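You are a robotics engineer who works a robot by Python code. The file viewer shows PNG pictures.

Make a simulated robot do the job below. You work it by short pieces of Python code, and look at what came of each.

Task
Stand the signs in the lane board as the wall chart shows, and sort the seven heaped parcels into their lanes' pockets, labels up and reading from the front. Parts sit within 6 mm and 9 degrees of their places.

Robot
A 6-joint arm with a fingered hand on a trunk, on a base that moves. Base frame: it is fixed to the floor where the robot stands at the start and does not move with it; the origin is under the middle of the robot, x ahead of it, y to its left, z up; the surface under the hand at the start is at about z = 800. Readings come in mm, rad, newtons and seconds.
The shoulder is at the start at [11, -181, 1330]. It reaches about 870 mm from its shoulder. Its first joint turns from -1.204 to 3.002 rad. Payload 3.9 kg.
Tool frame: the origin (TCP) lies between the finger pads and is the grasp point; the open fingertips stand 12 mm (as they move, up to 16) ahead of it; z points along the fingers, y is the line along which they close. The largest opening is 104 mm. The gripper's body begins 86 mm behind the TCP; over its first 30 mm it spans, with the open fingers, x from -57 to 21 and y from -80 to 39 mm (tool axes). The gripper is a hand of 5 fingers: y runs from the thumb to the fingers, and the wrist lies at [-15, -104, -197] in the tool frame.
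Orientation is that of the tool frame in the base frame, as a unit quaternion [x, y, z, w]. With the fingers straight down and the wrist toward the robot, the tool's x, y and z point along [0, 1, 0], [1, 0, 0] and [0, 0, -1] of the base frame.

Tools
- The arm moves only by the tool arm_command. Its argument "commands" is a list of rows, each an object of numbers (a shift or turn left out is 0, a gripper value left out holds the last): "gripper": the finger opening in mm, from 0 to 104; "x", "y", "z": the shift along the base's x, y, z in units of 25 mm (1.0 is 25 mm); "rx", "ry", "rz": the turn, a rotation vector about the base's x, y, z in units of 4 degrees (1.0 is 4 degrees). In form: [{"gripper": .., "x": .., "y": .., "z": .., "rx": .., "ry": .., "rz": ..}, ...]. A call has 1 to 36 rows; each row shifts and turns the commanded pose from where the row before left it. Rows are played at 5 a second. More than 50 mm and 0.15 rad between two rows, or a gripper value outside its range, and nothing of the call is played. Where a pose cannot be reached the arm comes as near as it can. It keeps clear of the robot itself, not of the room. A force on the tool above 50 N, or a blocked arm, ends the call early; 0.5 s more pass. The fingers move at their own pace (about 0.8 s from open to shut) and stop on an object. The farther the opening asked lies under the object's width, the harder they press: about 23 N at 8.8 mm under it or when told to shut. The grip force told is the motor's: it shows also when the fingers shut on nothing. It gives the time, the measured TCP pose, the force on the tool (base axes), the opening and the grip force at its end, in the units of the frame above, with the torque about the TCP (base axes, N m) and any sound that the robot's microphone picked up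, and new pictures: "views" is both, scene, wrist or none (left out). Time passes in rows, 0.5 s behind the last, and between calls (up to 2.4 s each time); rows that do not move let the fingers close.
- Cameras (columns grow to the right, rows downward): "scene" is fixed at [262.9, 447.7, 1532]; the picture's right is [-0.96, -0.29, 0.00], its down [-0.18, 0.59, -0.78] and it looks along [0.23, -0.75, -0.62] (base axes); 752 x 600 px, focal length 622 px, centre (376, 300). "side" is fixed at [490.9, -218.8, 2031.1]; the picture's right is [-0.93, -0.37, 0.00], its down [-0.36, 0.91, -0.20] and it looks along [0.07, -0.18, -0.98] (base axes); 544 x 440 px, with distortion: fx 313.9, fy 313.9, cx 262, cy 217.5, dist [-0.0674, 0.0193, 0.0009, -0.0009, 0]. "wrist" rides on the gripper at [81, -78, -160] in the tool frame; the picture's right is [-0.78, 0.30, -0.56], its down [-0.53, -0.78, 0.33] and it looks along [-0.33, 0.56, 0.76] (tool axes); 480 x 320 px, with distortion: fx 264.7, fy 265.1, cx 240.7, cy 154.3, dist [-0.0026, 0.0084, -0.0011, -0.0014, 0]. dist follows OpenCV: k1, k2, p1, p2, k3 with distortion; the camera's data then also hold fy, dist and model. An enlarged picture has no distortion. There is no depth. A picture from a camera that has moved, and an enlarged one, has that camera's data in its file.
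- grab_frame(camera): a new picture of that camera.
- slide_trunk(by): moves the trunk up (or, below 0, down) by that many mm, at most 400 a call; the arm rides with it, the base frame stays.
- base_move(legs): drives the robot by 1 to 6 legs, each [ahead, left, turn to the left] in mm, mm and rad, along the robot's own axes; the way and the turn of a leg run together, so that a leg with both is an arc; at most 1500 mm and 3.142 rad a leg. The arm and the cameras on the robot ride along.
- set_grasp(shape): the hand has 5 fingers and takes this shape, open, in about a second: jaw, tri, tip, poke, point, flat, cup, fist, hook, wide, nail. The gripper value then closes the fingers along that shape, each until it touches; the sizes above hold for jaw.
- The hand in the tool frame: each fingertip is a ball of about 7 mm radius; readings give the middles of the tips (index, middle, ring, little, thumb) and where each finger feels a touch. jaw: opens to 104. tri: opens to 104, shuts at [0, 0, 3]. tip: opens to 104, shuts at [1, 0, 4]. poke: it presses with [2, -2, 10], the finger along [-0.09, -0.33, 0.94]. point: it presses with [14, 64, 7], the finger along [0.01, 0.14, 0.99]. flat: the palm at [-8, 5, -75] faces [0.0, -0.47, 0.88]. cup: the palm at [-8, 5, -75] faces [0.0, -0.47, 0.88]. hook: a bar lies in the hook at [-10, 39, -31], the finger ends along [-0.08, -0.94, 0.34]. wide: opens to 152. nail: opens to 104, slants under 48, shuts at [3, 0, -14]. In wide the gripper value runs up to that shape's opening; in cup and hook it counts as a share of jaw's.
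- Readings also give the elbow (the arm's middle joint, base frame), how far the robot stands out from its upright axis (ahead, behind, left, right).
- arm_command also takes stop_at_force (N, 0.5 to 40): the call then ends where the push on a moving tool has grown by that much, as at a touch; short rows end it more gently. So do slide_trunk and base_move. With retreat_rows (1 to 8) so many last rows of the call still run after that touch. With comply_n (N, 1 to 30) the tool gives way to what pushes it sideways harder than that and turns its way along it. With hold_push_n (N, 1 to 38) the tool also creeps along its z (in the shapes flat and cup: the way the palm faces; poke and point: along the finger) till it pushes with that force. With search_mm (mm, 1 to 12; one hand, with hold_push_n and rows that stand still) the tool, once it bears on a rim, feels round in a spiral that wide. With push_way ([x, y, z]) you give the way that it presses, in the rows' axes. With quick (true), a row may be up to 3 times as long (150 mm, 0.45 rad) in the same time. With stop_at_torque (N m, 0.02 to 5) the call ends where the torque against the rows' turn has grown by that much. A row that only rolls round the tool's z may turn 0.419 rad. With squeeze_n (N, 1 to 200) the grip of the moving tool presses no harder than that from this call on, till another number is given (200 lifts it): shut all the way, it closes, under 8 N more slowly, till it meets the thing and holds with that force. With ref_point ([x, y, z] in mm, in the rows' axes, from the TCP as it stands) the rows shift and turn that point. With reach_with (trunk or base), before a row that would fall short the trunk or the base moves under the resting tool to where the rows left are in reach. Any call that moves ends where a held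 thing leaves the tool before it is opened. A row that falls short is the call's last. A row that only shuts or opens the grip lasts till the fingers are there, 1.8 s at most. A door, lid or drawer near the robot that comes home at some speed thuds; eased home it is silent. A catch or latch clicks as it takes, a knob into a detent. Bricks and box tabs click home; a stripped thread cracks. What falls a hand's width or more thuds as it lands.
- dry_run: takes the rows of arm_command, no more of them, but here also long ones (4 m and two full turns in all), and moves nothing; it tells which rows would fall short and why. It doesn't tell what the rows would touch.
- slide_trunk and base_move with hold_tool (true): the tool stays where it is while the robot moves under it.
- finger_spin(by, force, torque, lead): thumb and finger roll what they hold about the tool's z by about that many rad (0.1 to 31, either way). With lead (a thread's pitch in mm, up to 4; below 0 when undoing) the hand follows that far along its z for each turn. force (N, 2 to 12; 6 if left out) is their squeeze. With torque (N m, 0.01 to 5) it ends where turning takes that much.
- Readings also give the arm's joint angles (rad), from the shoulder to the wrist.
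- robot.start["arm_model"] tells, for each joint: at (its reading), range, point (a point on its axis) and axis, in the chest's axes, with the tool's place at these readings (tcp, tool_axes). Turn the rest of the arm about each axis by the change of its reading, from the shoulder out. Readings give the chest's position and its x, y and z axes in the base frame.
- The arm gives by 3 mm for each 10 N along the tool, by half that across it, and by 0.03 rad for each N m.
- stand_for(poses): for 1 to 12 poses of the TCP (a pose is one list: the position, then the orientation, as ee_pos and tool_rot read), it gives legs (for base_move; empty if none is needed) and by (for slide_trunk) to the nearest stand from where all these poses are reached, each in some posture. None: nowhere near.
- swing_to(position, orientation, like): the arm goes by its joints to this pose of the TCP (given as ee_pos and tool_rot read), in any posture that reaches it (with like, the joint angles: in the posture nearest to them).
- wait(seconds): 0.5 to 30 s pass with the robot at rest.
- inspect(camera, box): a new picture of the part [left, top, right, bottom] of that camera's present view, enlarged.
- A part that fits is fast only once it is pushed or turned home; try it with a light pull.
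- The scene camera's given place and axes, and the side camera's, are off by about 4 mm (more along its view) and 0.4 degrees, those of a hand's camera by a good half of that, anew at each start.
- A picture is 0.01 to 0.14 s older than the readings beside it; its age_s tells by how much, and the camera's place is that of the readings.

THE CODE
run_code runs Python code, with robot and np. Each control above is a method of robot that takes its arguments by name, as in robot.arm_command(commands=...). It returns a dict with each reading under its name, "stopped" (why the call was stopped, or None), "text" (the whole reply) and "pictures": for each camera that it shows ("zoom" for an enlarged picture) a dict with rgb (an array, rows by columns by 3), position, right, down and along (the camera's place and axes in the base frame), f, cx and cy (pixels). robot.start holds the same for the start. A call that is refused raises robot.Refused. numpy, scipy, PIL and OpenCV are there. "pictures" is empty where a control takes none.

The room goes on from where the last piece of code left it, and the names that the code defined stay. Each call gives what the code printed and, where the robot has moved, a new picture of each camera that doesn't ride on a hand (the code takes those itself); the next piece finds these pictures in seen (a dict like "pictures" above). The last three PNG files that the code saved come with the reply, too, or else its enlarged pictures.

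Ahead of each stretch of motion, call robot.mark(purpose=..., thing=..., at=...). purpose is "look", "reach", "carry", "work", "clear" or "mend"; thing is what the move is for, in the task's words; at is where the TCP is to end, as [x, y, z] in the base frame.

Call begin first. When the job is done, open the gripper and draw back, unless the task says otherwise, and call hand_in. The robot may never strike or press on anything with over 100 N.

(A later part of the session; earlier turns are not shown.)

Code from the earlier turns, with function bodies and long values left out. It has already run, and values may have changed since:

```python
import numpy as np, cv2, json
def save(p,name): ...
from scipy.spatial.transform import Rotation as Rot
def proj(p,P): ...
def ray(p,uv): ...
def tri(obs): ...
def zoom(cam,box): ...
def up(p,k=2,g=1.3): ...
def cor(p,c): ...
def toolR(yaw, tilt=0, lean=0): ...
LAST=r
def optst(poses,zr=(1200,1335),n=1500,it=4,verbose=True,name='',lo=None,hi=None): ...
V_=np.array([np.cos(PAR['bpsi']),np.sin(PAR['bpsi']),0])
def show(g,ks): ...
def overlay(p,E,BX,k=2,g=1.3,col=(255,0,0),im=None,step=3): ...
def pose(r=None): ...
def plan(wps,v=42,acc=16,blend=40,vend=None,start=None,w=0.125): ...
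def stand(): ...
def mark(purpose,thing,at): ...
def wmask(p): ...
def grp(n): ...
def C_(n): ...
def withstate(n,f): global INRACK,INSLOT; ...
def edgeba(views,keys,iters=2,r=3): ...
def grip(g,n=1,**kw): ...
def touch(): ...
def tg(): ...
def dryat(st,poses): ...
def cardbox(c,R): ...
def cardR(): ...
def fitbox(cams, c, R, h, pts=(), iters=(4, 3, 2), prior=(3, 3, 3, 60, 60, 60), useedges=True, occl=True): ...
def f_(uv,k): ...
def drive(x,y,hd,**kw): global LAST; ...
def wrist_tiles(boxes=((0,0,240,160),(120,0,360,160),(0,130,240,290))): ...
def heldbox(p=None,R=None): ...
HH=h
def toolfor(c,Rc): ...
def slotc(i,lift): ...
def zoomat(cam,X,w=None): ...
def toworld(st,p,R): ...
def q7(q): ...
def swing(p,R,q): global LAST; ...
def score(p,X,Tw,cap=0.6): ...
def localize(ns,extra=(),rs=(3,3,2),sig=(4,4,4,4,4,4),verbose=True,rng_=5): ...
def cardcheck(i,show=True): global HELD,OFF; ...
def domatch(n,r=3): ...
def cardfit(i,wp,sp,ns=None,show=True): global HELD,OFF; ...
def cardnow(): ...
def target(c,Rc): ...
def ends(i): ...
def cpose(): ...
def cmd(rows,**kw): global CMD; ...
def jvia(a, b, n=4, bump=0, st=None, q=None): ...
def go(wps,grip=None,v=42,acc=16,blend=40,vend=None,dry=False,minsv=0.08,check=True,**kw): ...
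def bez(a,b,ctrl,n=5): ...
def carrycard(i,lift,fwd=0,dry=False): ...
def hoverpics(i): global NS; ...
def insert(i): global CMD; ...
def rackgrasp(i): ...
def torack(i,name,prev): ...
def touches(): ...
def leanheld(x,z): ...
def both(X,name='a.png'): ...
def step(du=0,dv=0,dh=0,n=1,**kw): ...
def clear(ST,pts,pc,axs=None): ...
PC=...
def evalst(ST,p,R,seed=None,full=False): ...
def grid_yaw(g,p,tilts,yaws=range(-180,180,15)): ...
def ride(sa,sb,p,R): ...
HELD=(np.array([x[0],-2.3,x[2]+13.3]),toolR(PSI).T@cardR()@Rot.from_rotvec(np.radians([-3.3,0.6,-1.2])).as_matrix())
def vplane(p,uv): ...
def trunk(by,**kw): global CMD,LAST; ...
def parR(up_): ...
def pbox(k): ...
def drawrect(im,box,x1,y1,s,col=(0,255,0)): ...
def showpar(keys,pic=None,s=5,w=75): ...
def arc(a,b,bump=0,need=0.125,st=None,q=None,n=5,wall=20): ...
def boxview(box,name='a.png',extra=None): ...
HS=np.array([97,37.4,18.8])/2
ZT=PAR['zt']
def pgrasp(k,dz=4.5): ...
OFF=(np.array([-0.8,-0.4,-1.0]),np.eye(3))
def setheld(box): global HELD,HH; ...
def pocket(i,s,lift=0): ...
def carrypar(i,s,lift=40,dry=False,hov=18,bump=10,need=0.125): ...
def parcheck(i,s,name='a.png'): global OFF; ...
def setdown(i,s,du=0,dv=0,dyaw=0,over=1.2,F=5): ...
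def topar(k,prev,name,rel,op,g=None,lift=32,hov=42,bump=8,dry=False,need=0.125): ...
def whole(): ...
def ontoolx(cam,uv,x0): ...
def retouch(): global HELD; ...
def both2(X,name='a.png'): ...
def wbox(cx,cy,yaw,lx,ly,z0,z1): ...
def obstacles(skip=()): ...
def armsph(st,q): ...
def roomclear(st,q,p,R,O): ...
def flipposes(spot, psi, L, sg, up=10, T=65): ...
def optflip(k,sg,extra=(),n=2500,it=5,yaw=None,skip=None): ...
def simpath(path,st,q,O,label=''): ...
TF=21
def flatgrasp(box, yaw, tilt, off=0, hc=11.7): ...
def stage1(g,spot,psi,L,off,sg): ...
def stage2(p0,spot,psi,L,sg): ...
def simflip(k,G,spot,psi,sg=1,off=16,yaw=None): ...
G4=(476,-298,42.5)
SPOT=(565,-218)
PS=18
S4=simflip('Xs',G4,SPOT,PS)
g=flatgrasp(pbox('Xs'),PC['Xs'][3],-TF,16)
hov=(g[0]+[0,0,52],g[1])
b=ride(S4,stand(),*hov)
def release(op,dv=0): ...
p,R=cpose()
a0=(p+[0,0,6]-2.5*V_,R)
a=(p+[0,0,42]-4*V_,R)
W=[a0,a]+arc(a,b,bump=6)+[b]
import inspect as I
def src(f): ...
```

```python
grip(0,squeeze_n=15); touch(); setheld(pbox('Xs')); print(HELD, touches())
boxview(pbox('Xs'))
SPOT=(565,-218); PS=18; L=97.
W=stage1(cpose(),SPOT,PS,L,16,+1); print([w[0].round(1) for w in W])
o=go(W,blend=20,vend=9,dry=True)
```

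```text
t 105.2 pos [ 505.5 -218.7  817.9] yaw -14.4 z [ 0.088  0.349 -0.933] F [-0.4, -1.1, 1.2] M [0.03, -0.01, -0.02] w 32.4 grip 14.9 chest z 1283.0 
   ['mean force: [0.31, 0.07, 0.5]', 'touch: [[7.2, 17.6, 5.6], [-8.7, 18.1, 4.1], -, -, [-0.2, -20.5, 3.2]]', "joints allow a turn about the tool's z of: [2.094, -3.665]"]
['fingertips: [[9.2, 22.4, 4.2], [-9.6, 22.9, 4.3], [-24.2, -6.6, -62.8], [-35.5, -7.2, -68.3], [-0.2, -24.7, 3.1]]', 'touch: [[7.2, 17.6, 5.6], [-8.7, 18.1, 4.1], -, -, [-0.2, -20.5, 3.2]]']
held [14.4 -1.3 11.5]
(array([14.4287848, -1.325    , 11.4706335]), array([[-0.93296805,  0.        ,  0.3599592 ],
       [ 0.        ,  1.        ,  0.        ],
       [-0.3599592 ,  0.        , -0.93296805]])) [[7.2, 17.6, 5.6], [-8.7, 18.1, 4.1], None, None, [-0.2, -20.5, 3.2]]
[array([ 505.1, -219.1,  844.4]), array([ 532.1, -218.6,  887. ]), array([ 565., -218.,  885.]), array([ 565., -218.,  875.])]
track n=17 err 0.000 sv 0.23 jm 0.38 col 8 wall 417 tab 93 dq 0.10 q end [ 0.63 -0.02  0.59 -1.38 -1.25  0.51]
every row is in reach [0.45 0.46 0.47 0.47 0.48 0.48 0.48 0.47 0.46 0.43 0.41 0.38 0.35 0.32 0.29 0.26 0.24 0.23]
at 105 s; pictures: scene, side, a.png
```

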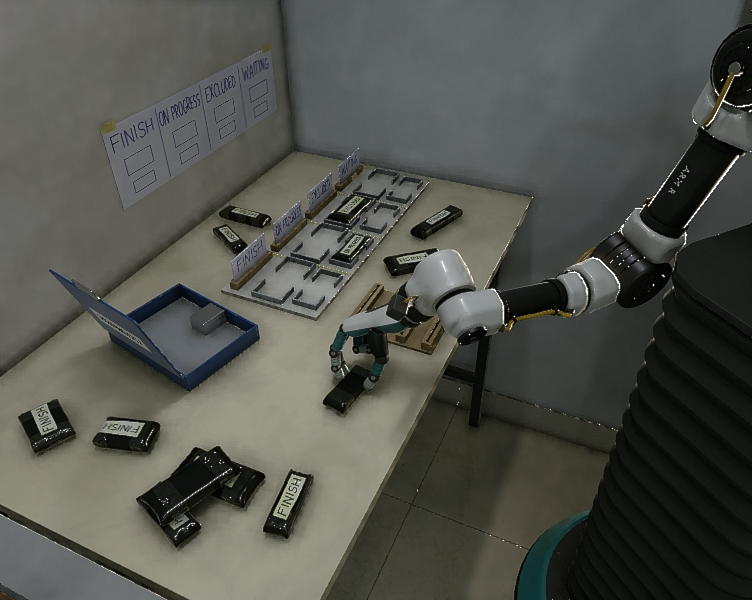

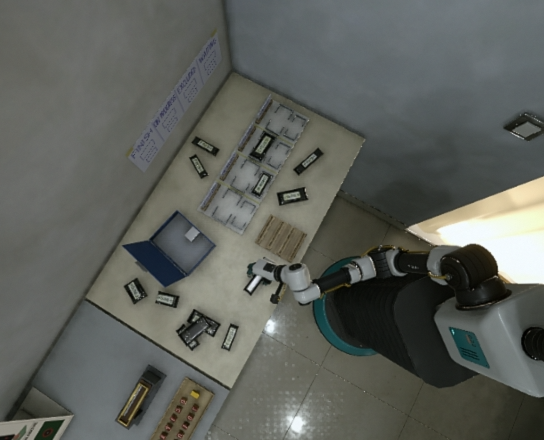

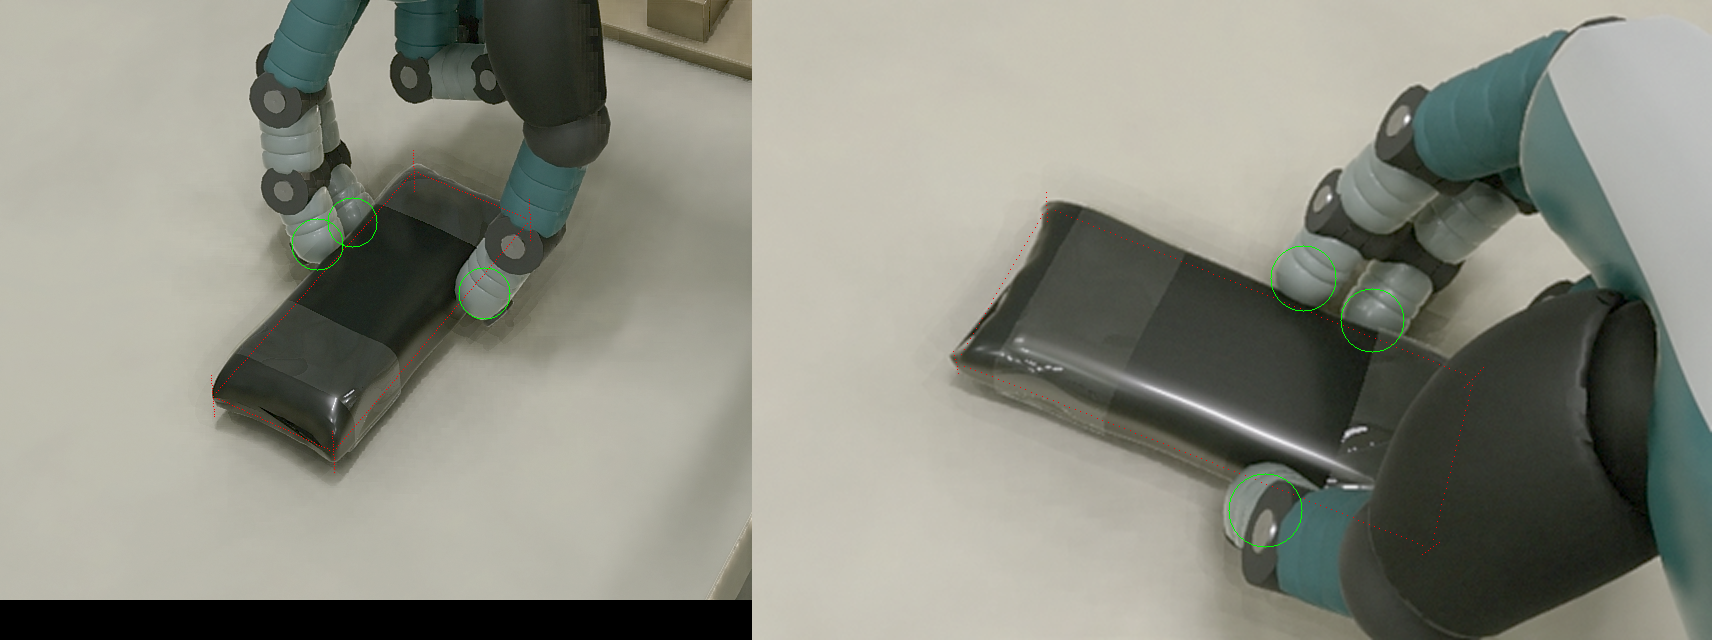

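```python
mark('carry','small face-down parcel (stand it on end to turn it over)',W[-1][0]-[0,0,6])
go(W,blend=20,vend=9); touch(); retouch()
c,Rc=cardnow(); print(c.round(1),Rc.round(3))
boxview((c,Rc,HH))
```

```text
track n=17 err 0.000 sv 0.23 jm 0.38 col 8 wall 417 tab 93 dq 0.10 q end [ 0.63 -0.02  0.59 -1.38 -1.25  0.51]
t 109.7 pos [ 564.7 -217.9  873.4] yaw 18.2 z [ 0.293 -0.887 -0.356] F [-0.5, 0.1, -0.9] M [-0.02, -0.03, 0.0] w 28.6 grip 15.4 chest z 1282.6 
   ['touch: [[6.6, 16.4, 7.7], [-9.0, 18.6, 3.9], -, -, [-1.0, -19.0, 3.9]]', "joints allow a turn about the tool's z of: [0.349, -1.222]"]
   miss [-0.3  0.1 -1.6] [-0.09 -0.12  0.24]
['fingertips: [[8.5, 18.2, 2.9], [-7.3, 23.4, 3.8], [-25.0, -5.0, -64.8], [-37.3, -5.6, -70.0], [-0.6, -24.3, 2.7]]', 'touch: [[6.6, 16.4, 7.7], [-9.0, 18.6, 3.9], -, -, [-1.0, -19.0, 3.9]]']
[ 564.3 -224.   855.4] [[ 0.     0.95  -0.311]
 [ 0.004  0.311  0.95 ]
 [ 1.    -0.001 -0.004]]
at 110 s; pictures: scene, side, a.png
```

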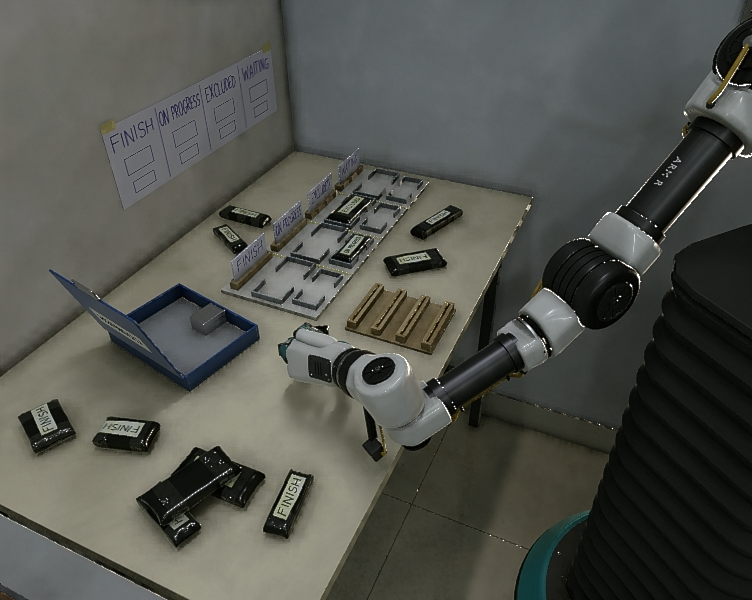

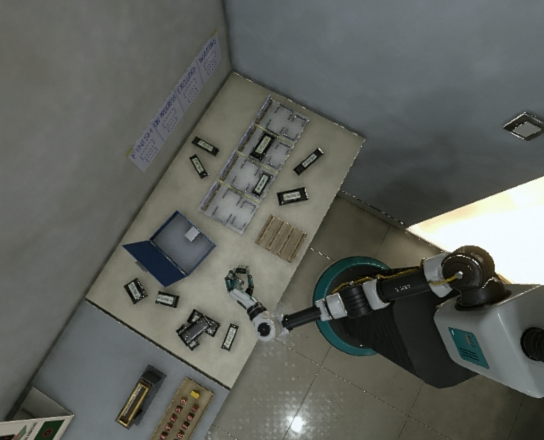

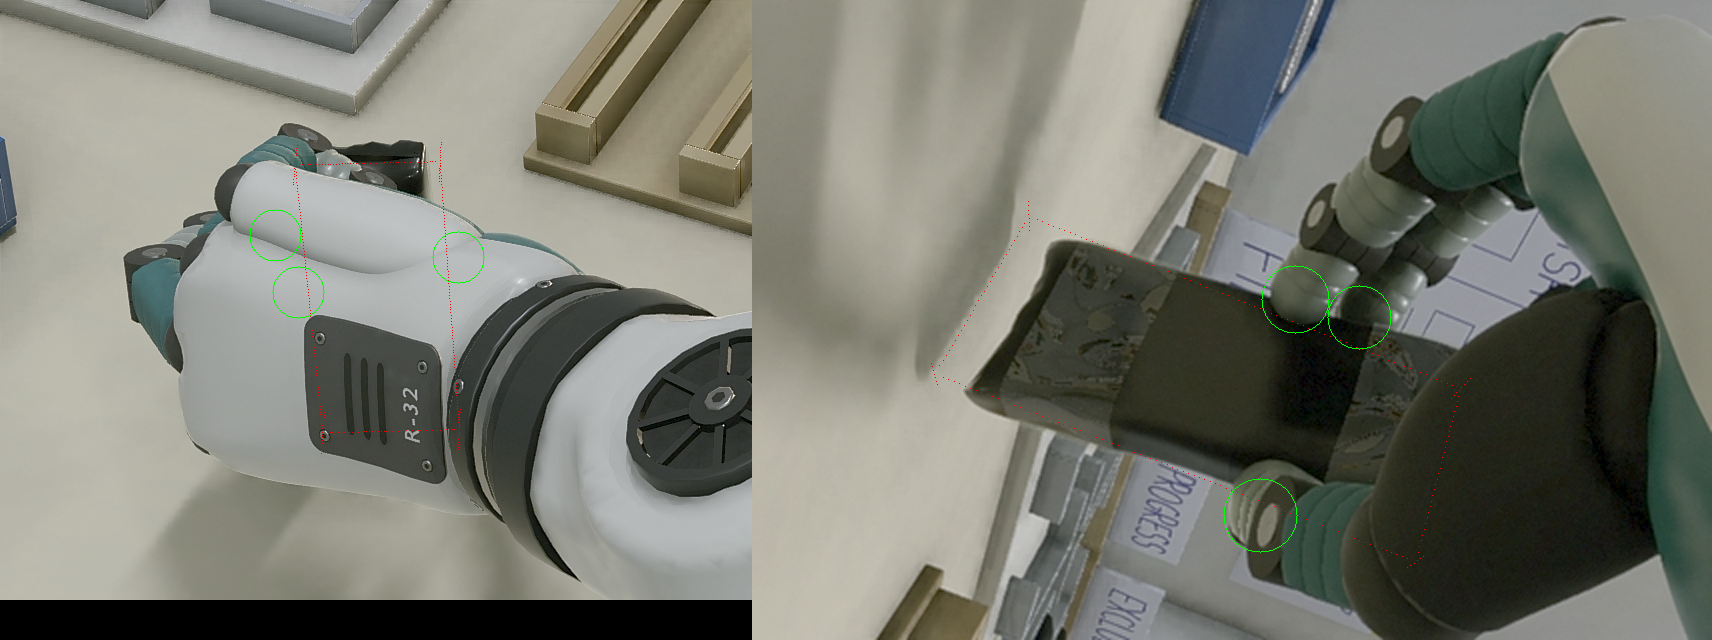

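```python
w=cor(zoom('wrist',[90,120,270,255]),'wrist'); s_=zoomat('side',c); a=zoomat('scene',c+[0,0,20])
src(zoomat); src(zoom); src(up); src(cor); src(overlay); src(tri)
save(up(w,2,1.8),'a.png'); save(up(s_,2,1.8),'b.png'); save(up(a,2,1.8),'c.png')
print(w['rgb'].shape,s_['rgb'].shape,a['rgb'].shape)
```

```text
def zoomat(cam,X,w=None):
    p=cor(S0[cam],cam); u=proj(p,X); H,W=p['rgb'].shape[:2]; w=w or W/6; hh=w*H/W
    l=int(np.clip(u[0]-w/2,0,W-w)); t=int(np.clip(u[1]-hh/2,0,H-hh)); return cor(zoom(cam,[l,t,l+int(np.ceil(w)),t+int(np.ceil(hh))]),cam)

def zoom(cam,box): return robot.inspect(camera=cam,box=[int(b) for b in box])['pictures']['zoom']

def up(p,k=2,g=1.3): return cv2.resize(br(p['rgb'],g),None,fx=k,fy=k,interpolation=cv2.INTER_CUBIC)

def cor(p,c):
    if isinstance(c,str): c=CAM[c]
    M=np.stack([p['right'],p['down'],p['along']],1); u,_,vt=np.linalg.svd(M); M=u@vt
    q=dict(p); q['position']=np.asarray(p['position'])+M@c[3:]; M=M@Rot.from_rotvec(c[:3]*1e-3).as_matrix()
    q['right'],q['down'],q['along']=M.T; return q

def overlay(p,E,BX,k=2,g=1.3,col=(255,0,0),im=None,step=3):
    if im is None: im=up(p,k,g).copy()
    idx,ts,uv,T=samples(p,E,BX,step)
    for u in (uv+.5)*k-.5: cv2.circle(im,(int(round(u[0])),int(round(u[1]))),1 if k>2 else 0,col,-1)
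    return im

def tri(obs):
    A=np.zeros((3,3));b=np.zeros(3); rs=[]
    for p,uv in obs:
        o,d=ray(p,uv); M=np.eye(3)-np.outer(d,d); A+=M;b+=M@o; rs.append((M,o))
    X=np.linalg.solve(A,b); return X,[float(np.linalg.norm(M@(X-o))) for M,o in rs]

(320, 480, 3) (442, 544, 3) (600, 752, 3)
at 110 s; pictures: a.png, b.png, c.png
```

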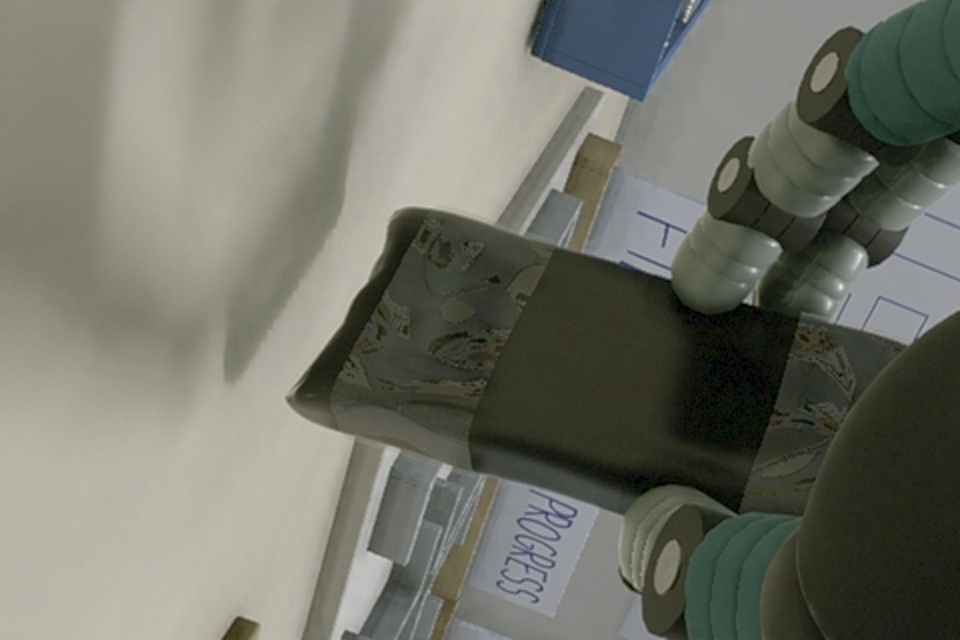

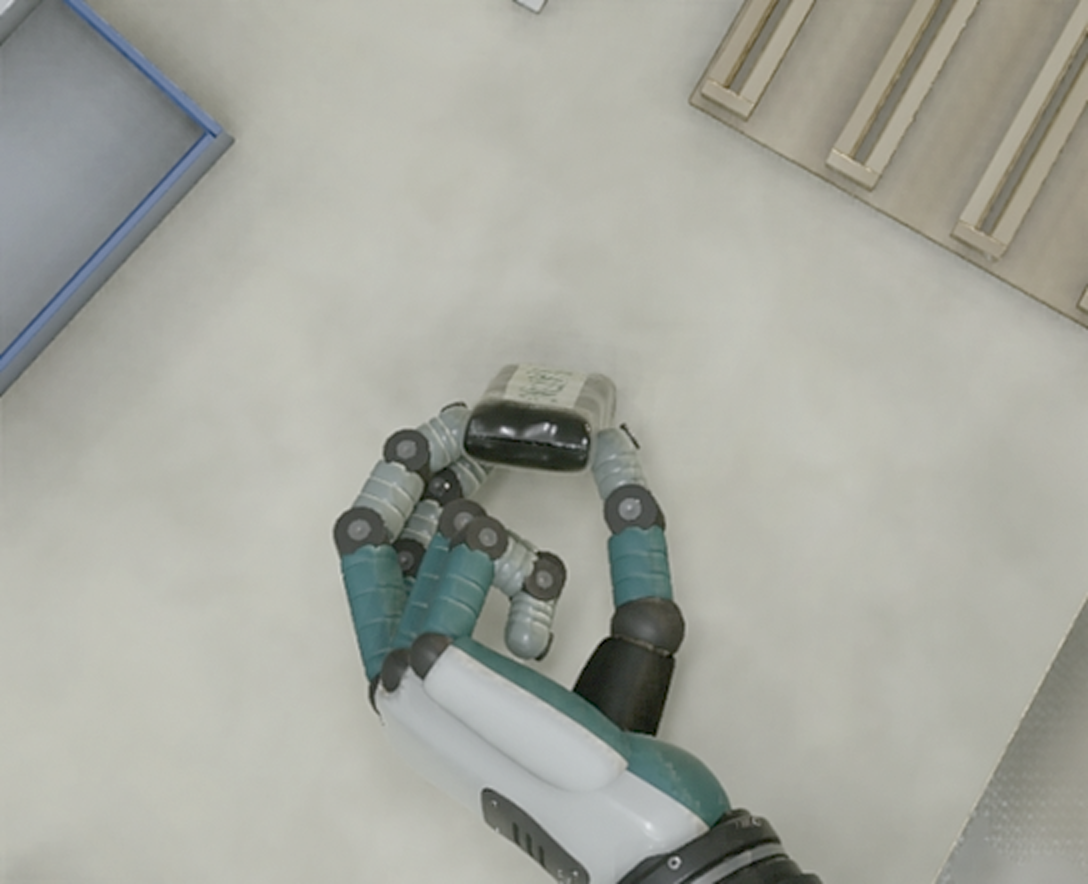

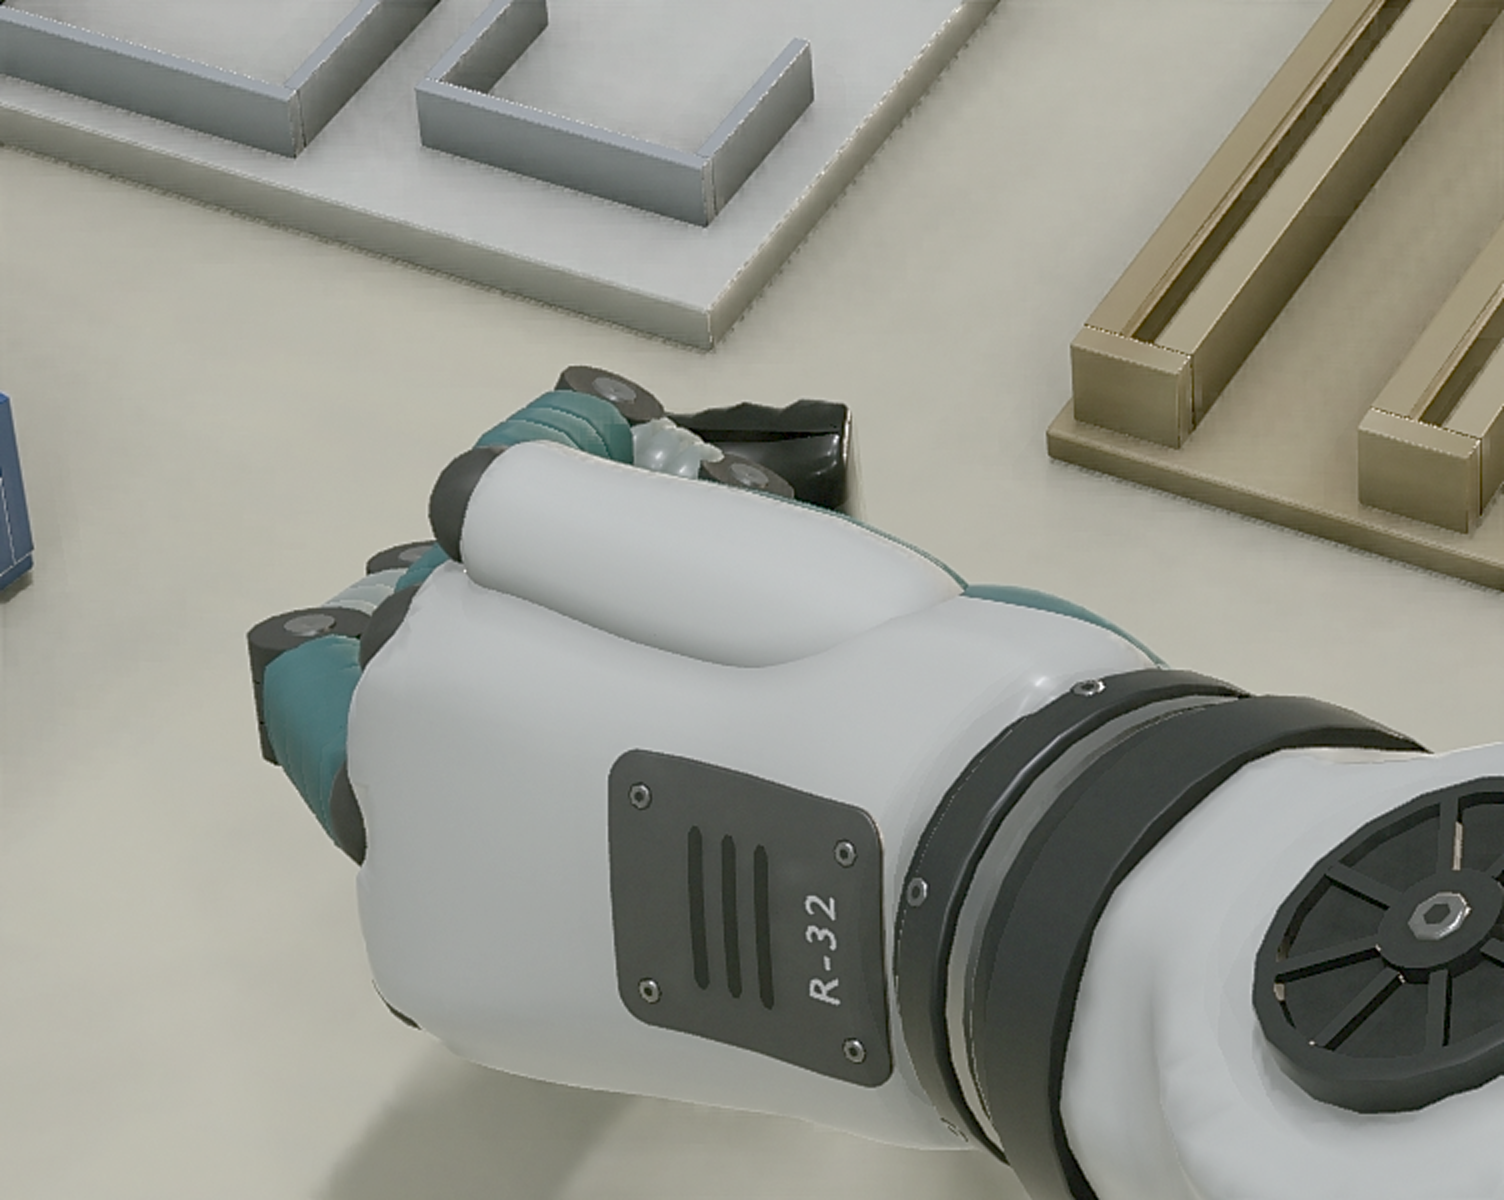

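```python
from scipy.optimize import least_squares
p_,R_=pose(); pt=p_+OFF[0]; Rt=OFF[1]@R_; T=touches(); c0,Rc0=cardnow(); print(Rc0.round(2))
# parcel local: x up, y toward the fingers, z = black face
f2=lambda u:(np.array(u)+.5)/2-.5
obs=[(s_,(467,436),(48.5,18.7,0)),(s_,(591,446),(48.5,-18.7,0)),(a,(848,432),(48.5,-18.7,0)),(w,(288,400),(-48.5,-18.7,0)),(w,(396,214),(-48.5,18.7,0))]
def res(v,obs):
    Rr=Rc0@Rot.from_rotvec(v[3:6]).as_matrix(); cc=c0+v[:3]; r=[]
    for p,u,X in obs:
        o,d=ray(p,f2(u)); Y=cc+Rr@np.array(X,float)-o; r+=list(Y-d*(d@Y))
    for j,sg in ((1,1),(4,-1)):
        r.append(((pt+Rt@np.array(T[j])-cc)@Rr)[1]-sg*18.7)
    r.append(((pt+Rt@np.array(T[0])-cc)@Rr)[2]*0.5-9.4*0.5)
    return np.array(r)
o=least_squares(res,np.zeros(6),args=(obs,)); v=o.x; print(v[:3].round(1),np.degrees(v[3:]).round(1),o.fun.round(1))
Rr=Rc0@Rot.from_rotvec(v[3:6]).as_matrix(); cc=c0+v[:3]
print([((pt+Rt@np.array(T[j])-cc)@Rr).round(1) for j in (0,1,4)])
def boxE(c,R,h):
    return np.array([(c+R@(h*[a,b,z]),c+R@(h*[a2,b2,z])) for z in (-1,0,1) for (a,b),(a2,b2) in (((-1,-1),(1,-1)),((1,-1),(1,1)),((1,1),(-1,1)),((-1,1),(-1,-1)))]+[(c+R@(h*[a,b,-1]),c+R@(h*[a,b,1])) for a in (-1,1) for b in (-1,1)])
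E=boxE(cc,Rr,HS)
save(np.hstack([overlay(w,E,[],2,1.8),overlay(s_,E,[],4,1.8)[560:1200,750:1450]]),'a.png')
```

```text
[[ 0.    0.95 -0.31]
 [ 0.    0.31  0.95]
 [ 1.   -0.   -0.  ]]
[ 3.8 -4.8  3.8] [-1.8 -7.8  0.6] [-0.3 -0.5 -0.  -0.6  0.  -0.  -1.  -0.6  0.2 -0.5 -0.4  0.2 -0.3 -0.2 -0.1 -1.5 -1.7 -1.6]
[array([ 5.9, 15.1,  6.2]), array([21.4, 17.2,  2. ]), array([ 14. , -20.4,   4.7])]
at 110 s; pictures: a.png
```

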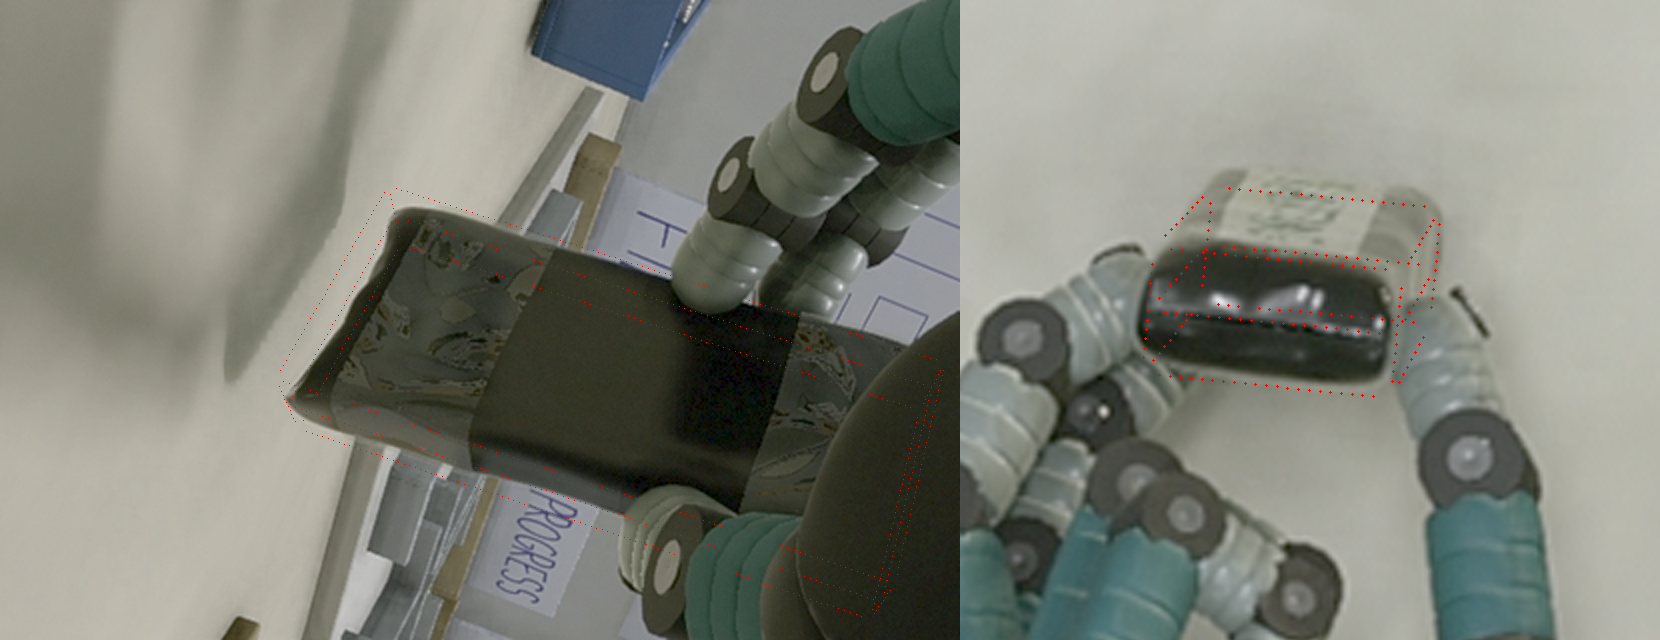

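```python
Rr=Rc0@Rot.from_rotvec(np.radians([-1.8,-8.5,0.3])).as_matrix(); cc=c0+v[:3]*[1,0.6,1]
HELD=(Rt.T@(cc-pt),Rt.T@Rr); c,Rc=cardnow(); print(c.round(1),Rc.round(3))
wv=Rc[:,1]*np.array([1,1,0]); wv=wv/np.linalg.norm(wv)*7.0
print((Rot.from_rotvec(np.radians(wv)).as_matrix()@Rc).round(3))
```

```text
[ 568.1 -226.9  859.2] [[-0.039  0.96  -0.278]
 [ 0.147  0.281  0.948]
 [ 0.988 -0.004 -0.152]]
[[-0.005  0.96  -0.281]
 [ 0.03   0.281  0.959]
 [ 1.    -0.004 -0.03 ]]
at 110 s; pictures: none, as the robot has not moved
```

```python
mark('carry','small face-down parcel (stand it on end to turn it over)',pose()[0]-[0,0,8])
rows=[dict(rx=float(wv[0]/8),ry=float(wv[1]/8),z=-2/25)]*2+[dict(z=-3.2/25)]*2
cmd(rows,stop_at_force=3); touch(); c,Rc=cardnow(); print(c.round(1),Rc.round(3))
def fl3(c,Rc,h=None):
    h=HH if h is None else h
    w=cor(zoom('wrist',[90,120,270,255]),'wrist'); s_=zoomat('side',c); E=boxE(c,Rc,h); u=((proj(s_,c)+.5)*4).astype(int)
    save(np.hstack([overlay(w,E,[],2,1.8),overlay(s_,E,[],4,1.8)[u[1]-320:u[1]+320,u[0]-350:u[0]+350]]),'a.png'); return w,s_
w,s_=fl3(c,Rc)
```

```text
t 111.3 pos [ 568.6 -218.9  864.3] yaw 18.2 z [ 0.279 -0.837 -0.472] F [-0.6, 0.2, 0.0] M [-0.03, 0.06, 0.0] w 29.8 grip 15.2 chest z 1282.6 STOP stopped in row 4: the force on the tool changed by as much as was asked; the commanded pose now lies on the row's line, as far along as the tool got
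   ['touch: [[8.0, 17.6, 8.3], [-7.8, 18.9, 4.2], -, -, [-0.1, -19.0, 3.3]]', "joints allow a turn about the tool's z of: [0.524, -1.396]", "stopped in row 4: the force on the tool changed by as much as was asked; the commanded pose now lies on the row's line, as far along as the tool got"]
['fingertips: [[8.3, 18.0, 3.7], [-7.3, 23.4, 3.8], [-25.0, -5.0, -64.8], [-37.3, -5.6, -70.0], [0.1, -24.2, 2.4]]', 'touch: [[8.0, 17.6, 8.3], [-7.8, 18.9, 4.2], -, -, [-0.1, -19.0, 3.3]]']
[ 571.5 -226.1  849. ] [[-0.004  0.96  -0.281]
 [ 0.026  0.281  0.959]
 [ 1.    -0.003 -0.026]]
at 111 s; pictures: scene, side, a.png
```

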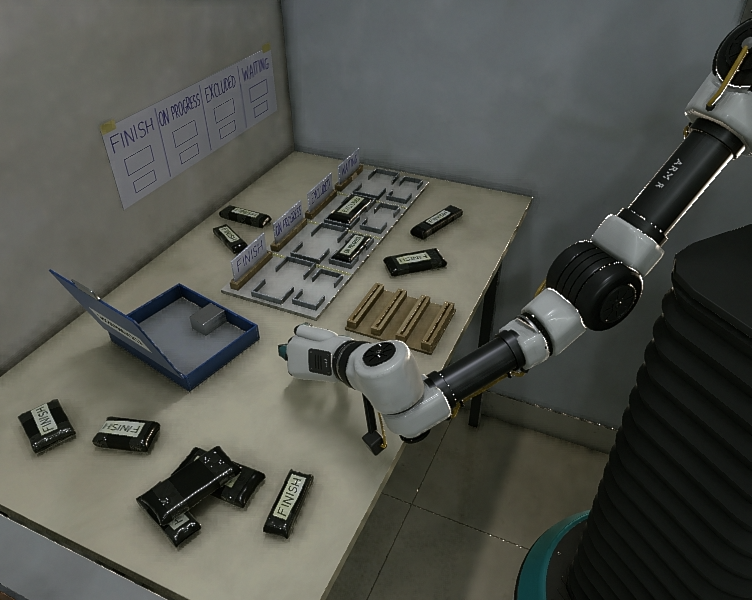

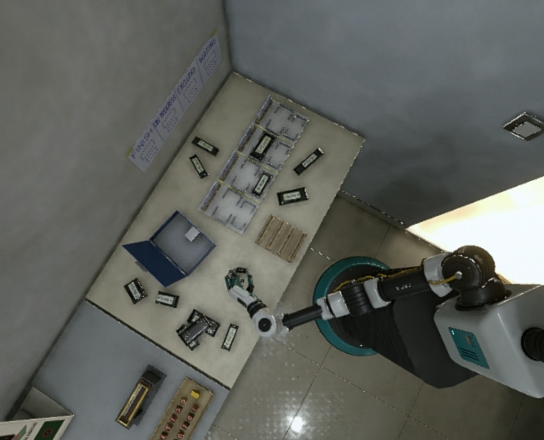

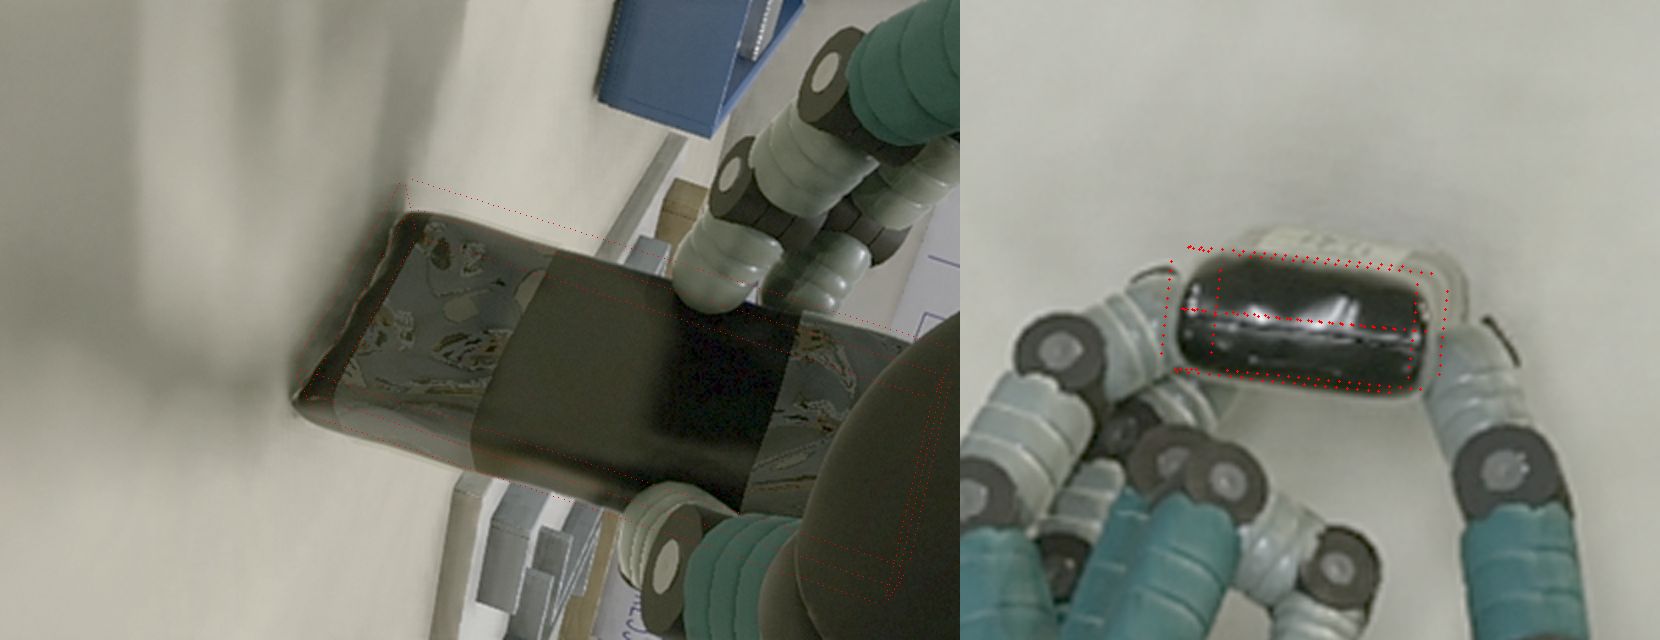

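```python
mark('clear','small parcel standing on end',pose()[0])
grip(54); touch()
w,s_=fl3(c,Rc)
```

```text
t 112.7 pos [ 568.5 -218.9  864. ] yaw 18.3 z [ 0.28  -0.837 -0.47 ] F [-0.7, -0.5, 1.1] M [0.0, -0.01, 0.03] w 52.8 grip 0.0 chest z 1282.6 
   ['mean force: [0.19, 0.1, 0.41]', "joints allow a turn about the tool's z of: [0.524, -1.396]"]
['fingertips: [[9.3, 33.8, 4.0], [-7.8, 34.4, 3.8], [-24.6, -6.8, -55.9], [-36.8, -7.9, -64.5], [0.4, -35.3, 2.7]]']
at 113 s; pictures: scene, side, a.png
```

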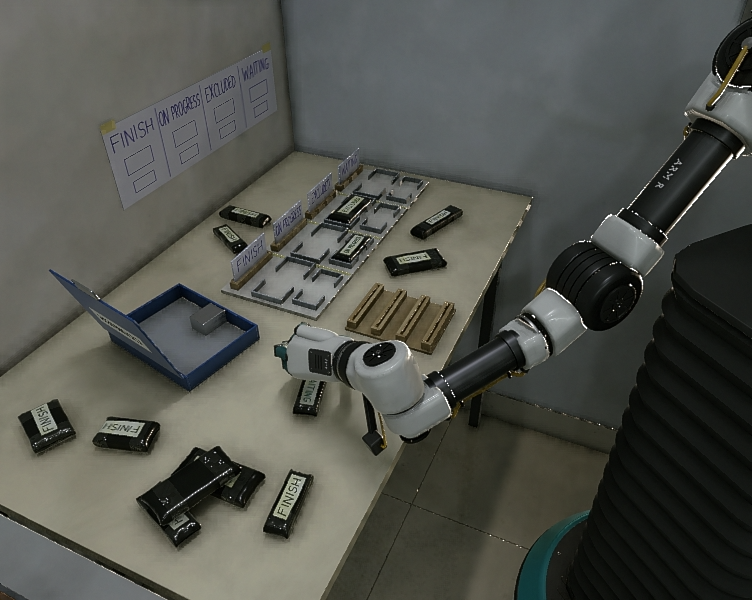

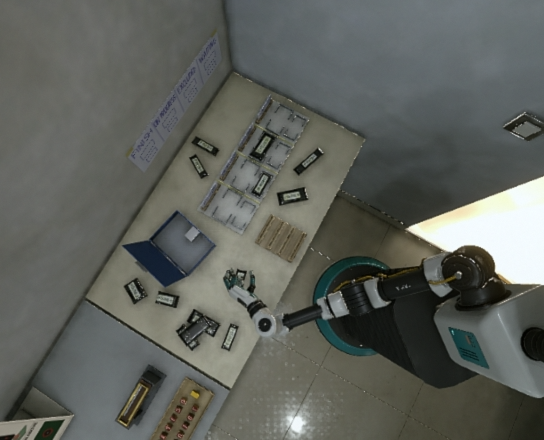

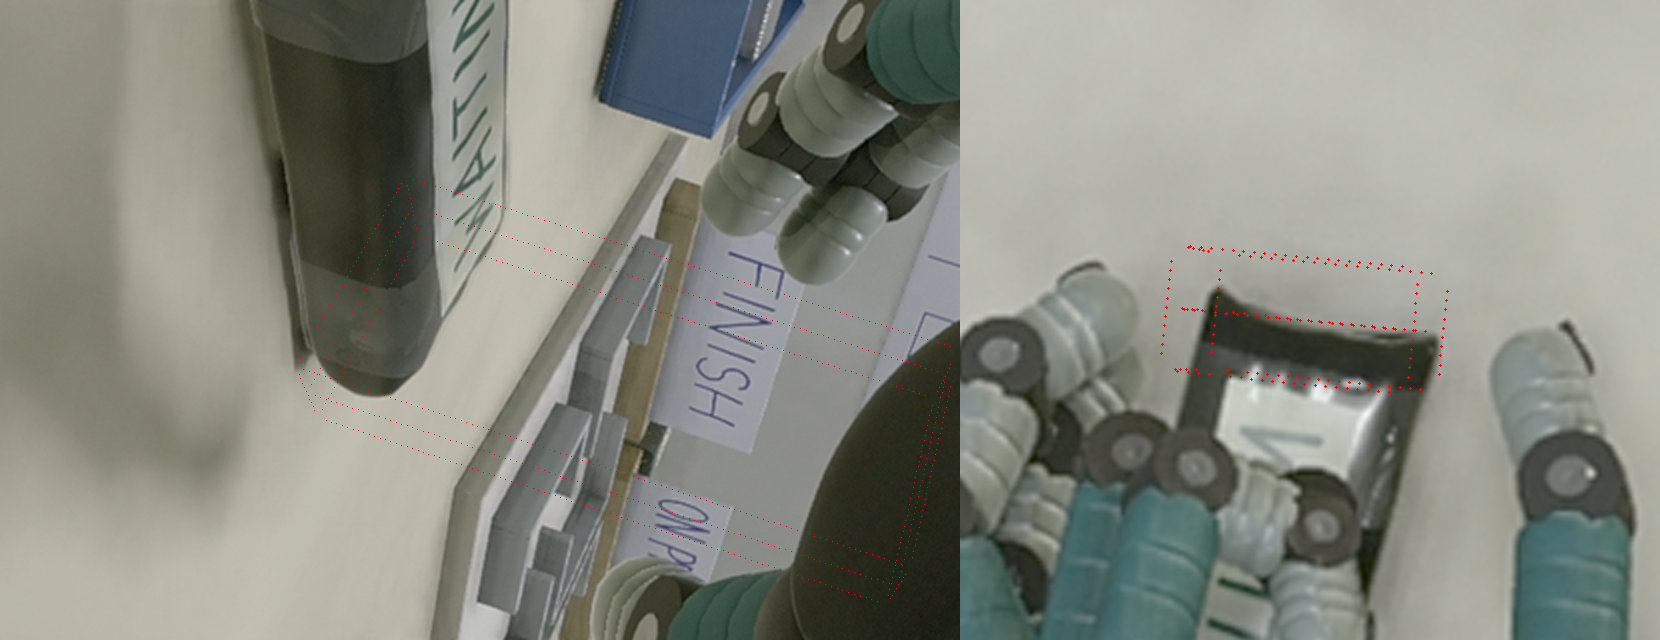

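```python
print(LAST['text'])
c1=np.array([556,-180,ZT+9.4])
a=zoomat('scene',c1); w=cor(robot.grab_frame(camera='wrist')['pictures']['wrist'],'wrist'); s_=zoomat('side',c1)
save(up(a,2,1.8),'a.png'); save(up(w,3,1.8),'b.png'); save(up(s_,2,1.8),'c.png')
```

```text
t: 112.7
ee_pos: [568.5, -218.9, 864.0]
tool_rot: [0.504, 0.694, -0.299, 0.419]
wrist_force: [-0.7, -0.5, 1.1]
mean force: [0.19, 0.1, 0.41]
moment: [0.0, -0.01, 0.03]
width: 52.8
finger_force: 0.0
shape: tri
fingertips: [[9.3, 33.8, 4.0], [-7.8, 34.4, 3.8], [-24.6, -6.8, -55.9], [-36.8, -7.9, -64.5], [0.4, -35.3, 2.7]]
joint angles: [0.604, -0.014, 0.0, 0.717, -1.269, -1.222, 0.473]
elbow: [181.6, -281.5, 1022.5]
joints allow a turn about the tool's z of: [0.524, -1.396]
trunk travel left (down, up): [-386.0, 71.0]
robot x, y, heading: [-104.2, -302.7, 0.739]
stands out: [626.0, 314.0, 284.0, 421.0]
chest position: [-119.1, -320.0, 1282.6]
chest axes: [[0.7391, 0.6734, -0.0162], [-0.6735, 0.7392, 0.0021], [0.0133, 0.0094, 0.9999]]
at 113 s; pictures: a.png, b.png, c.png
```

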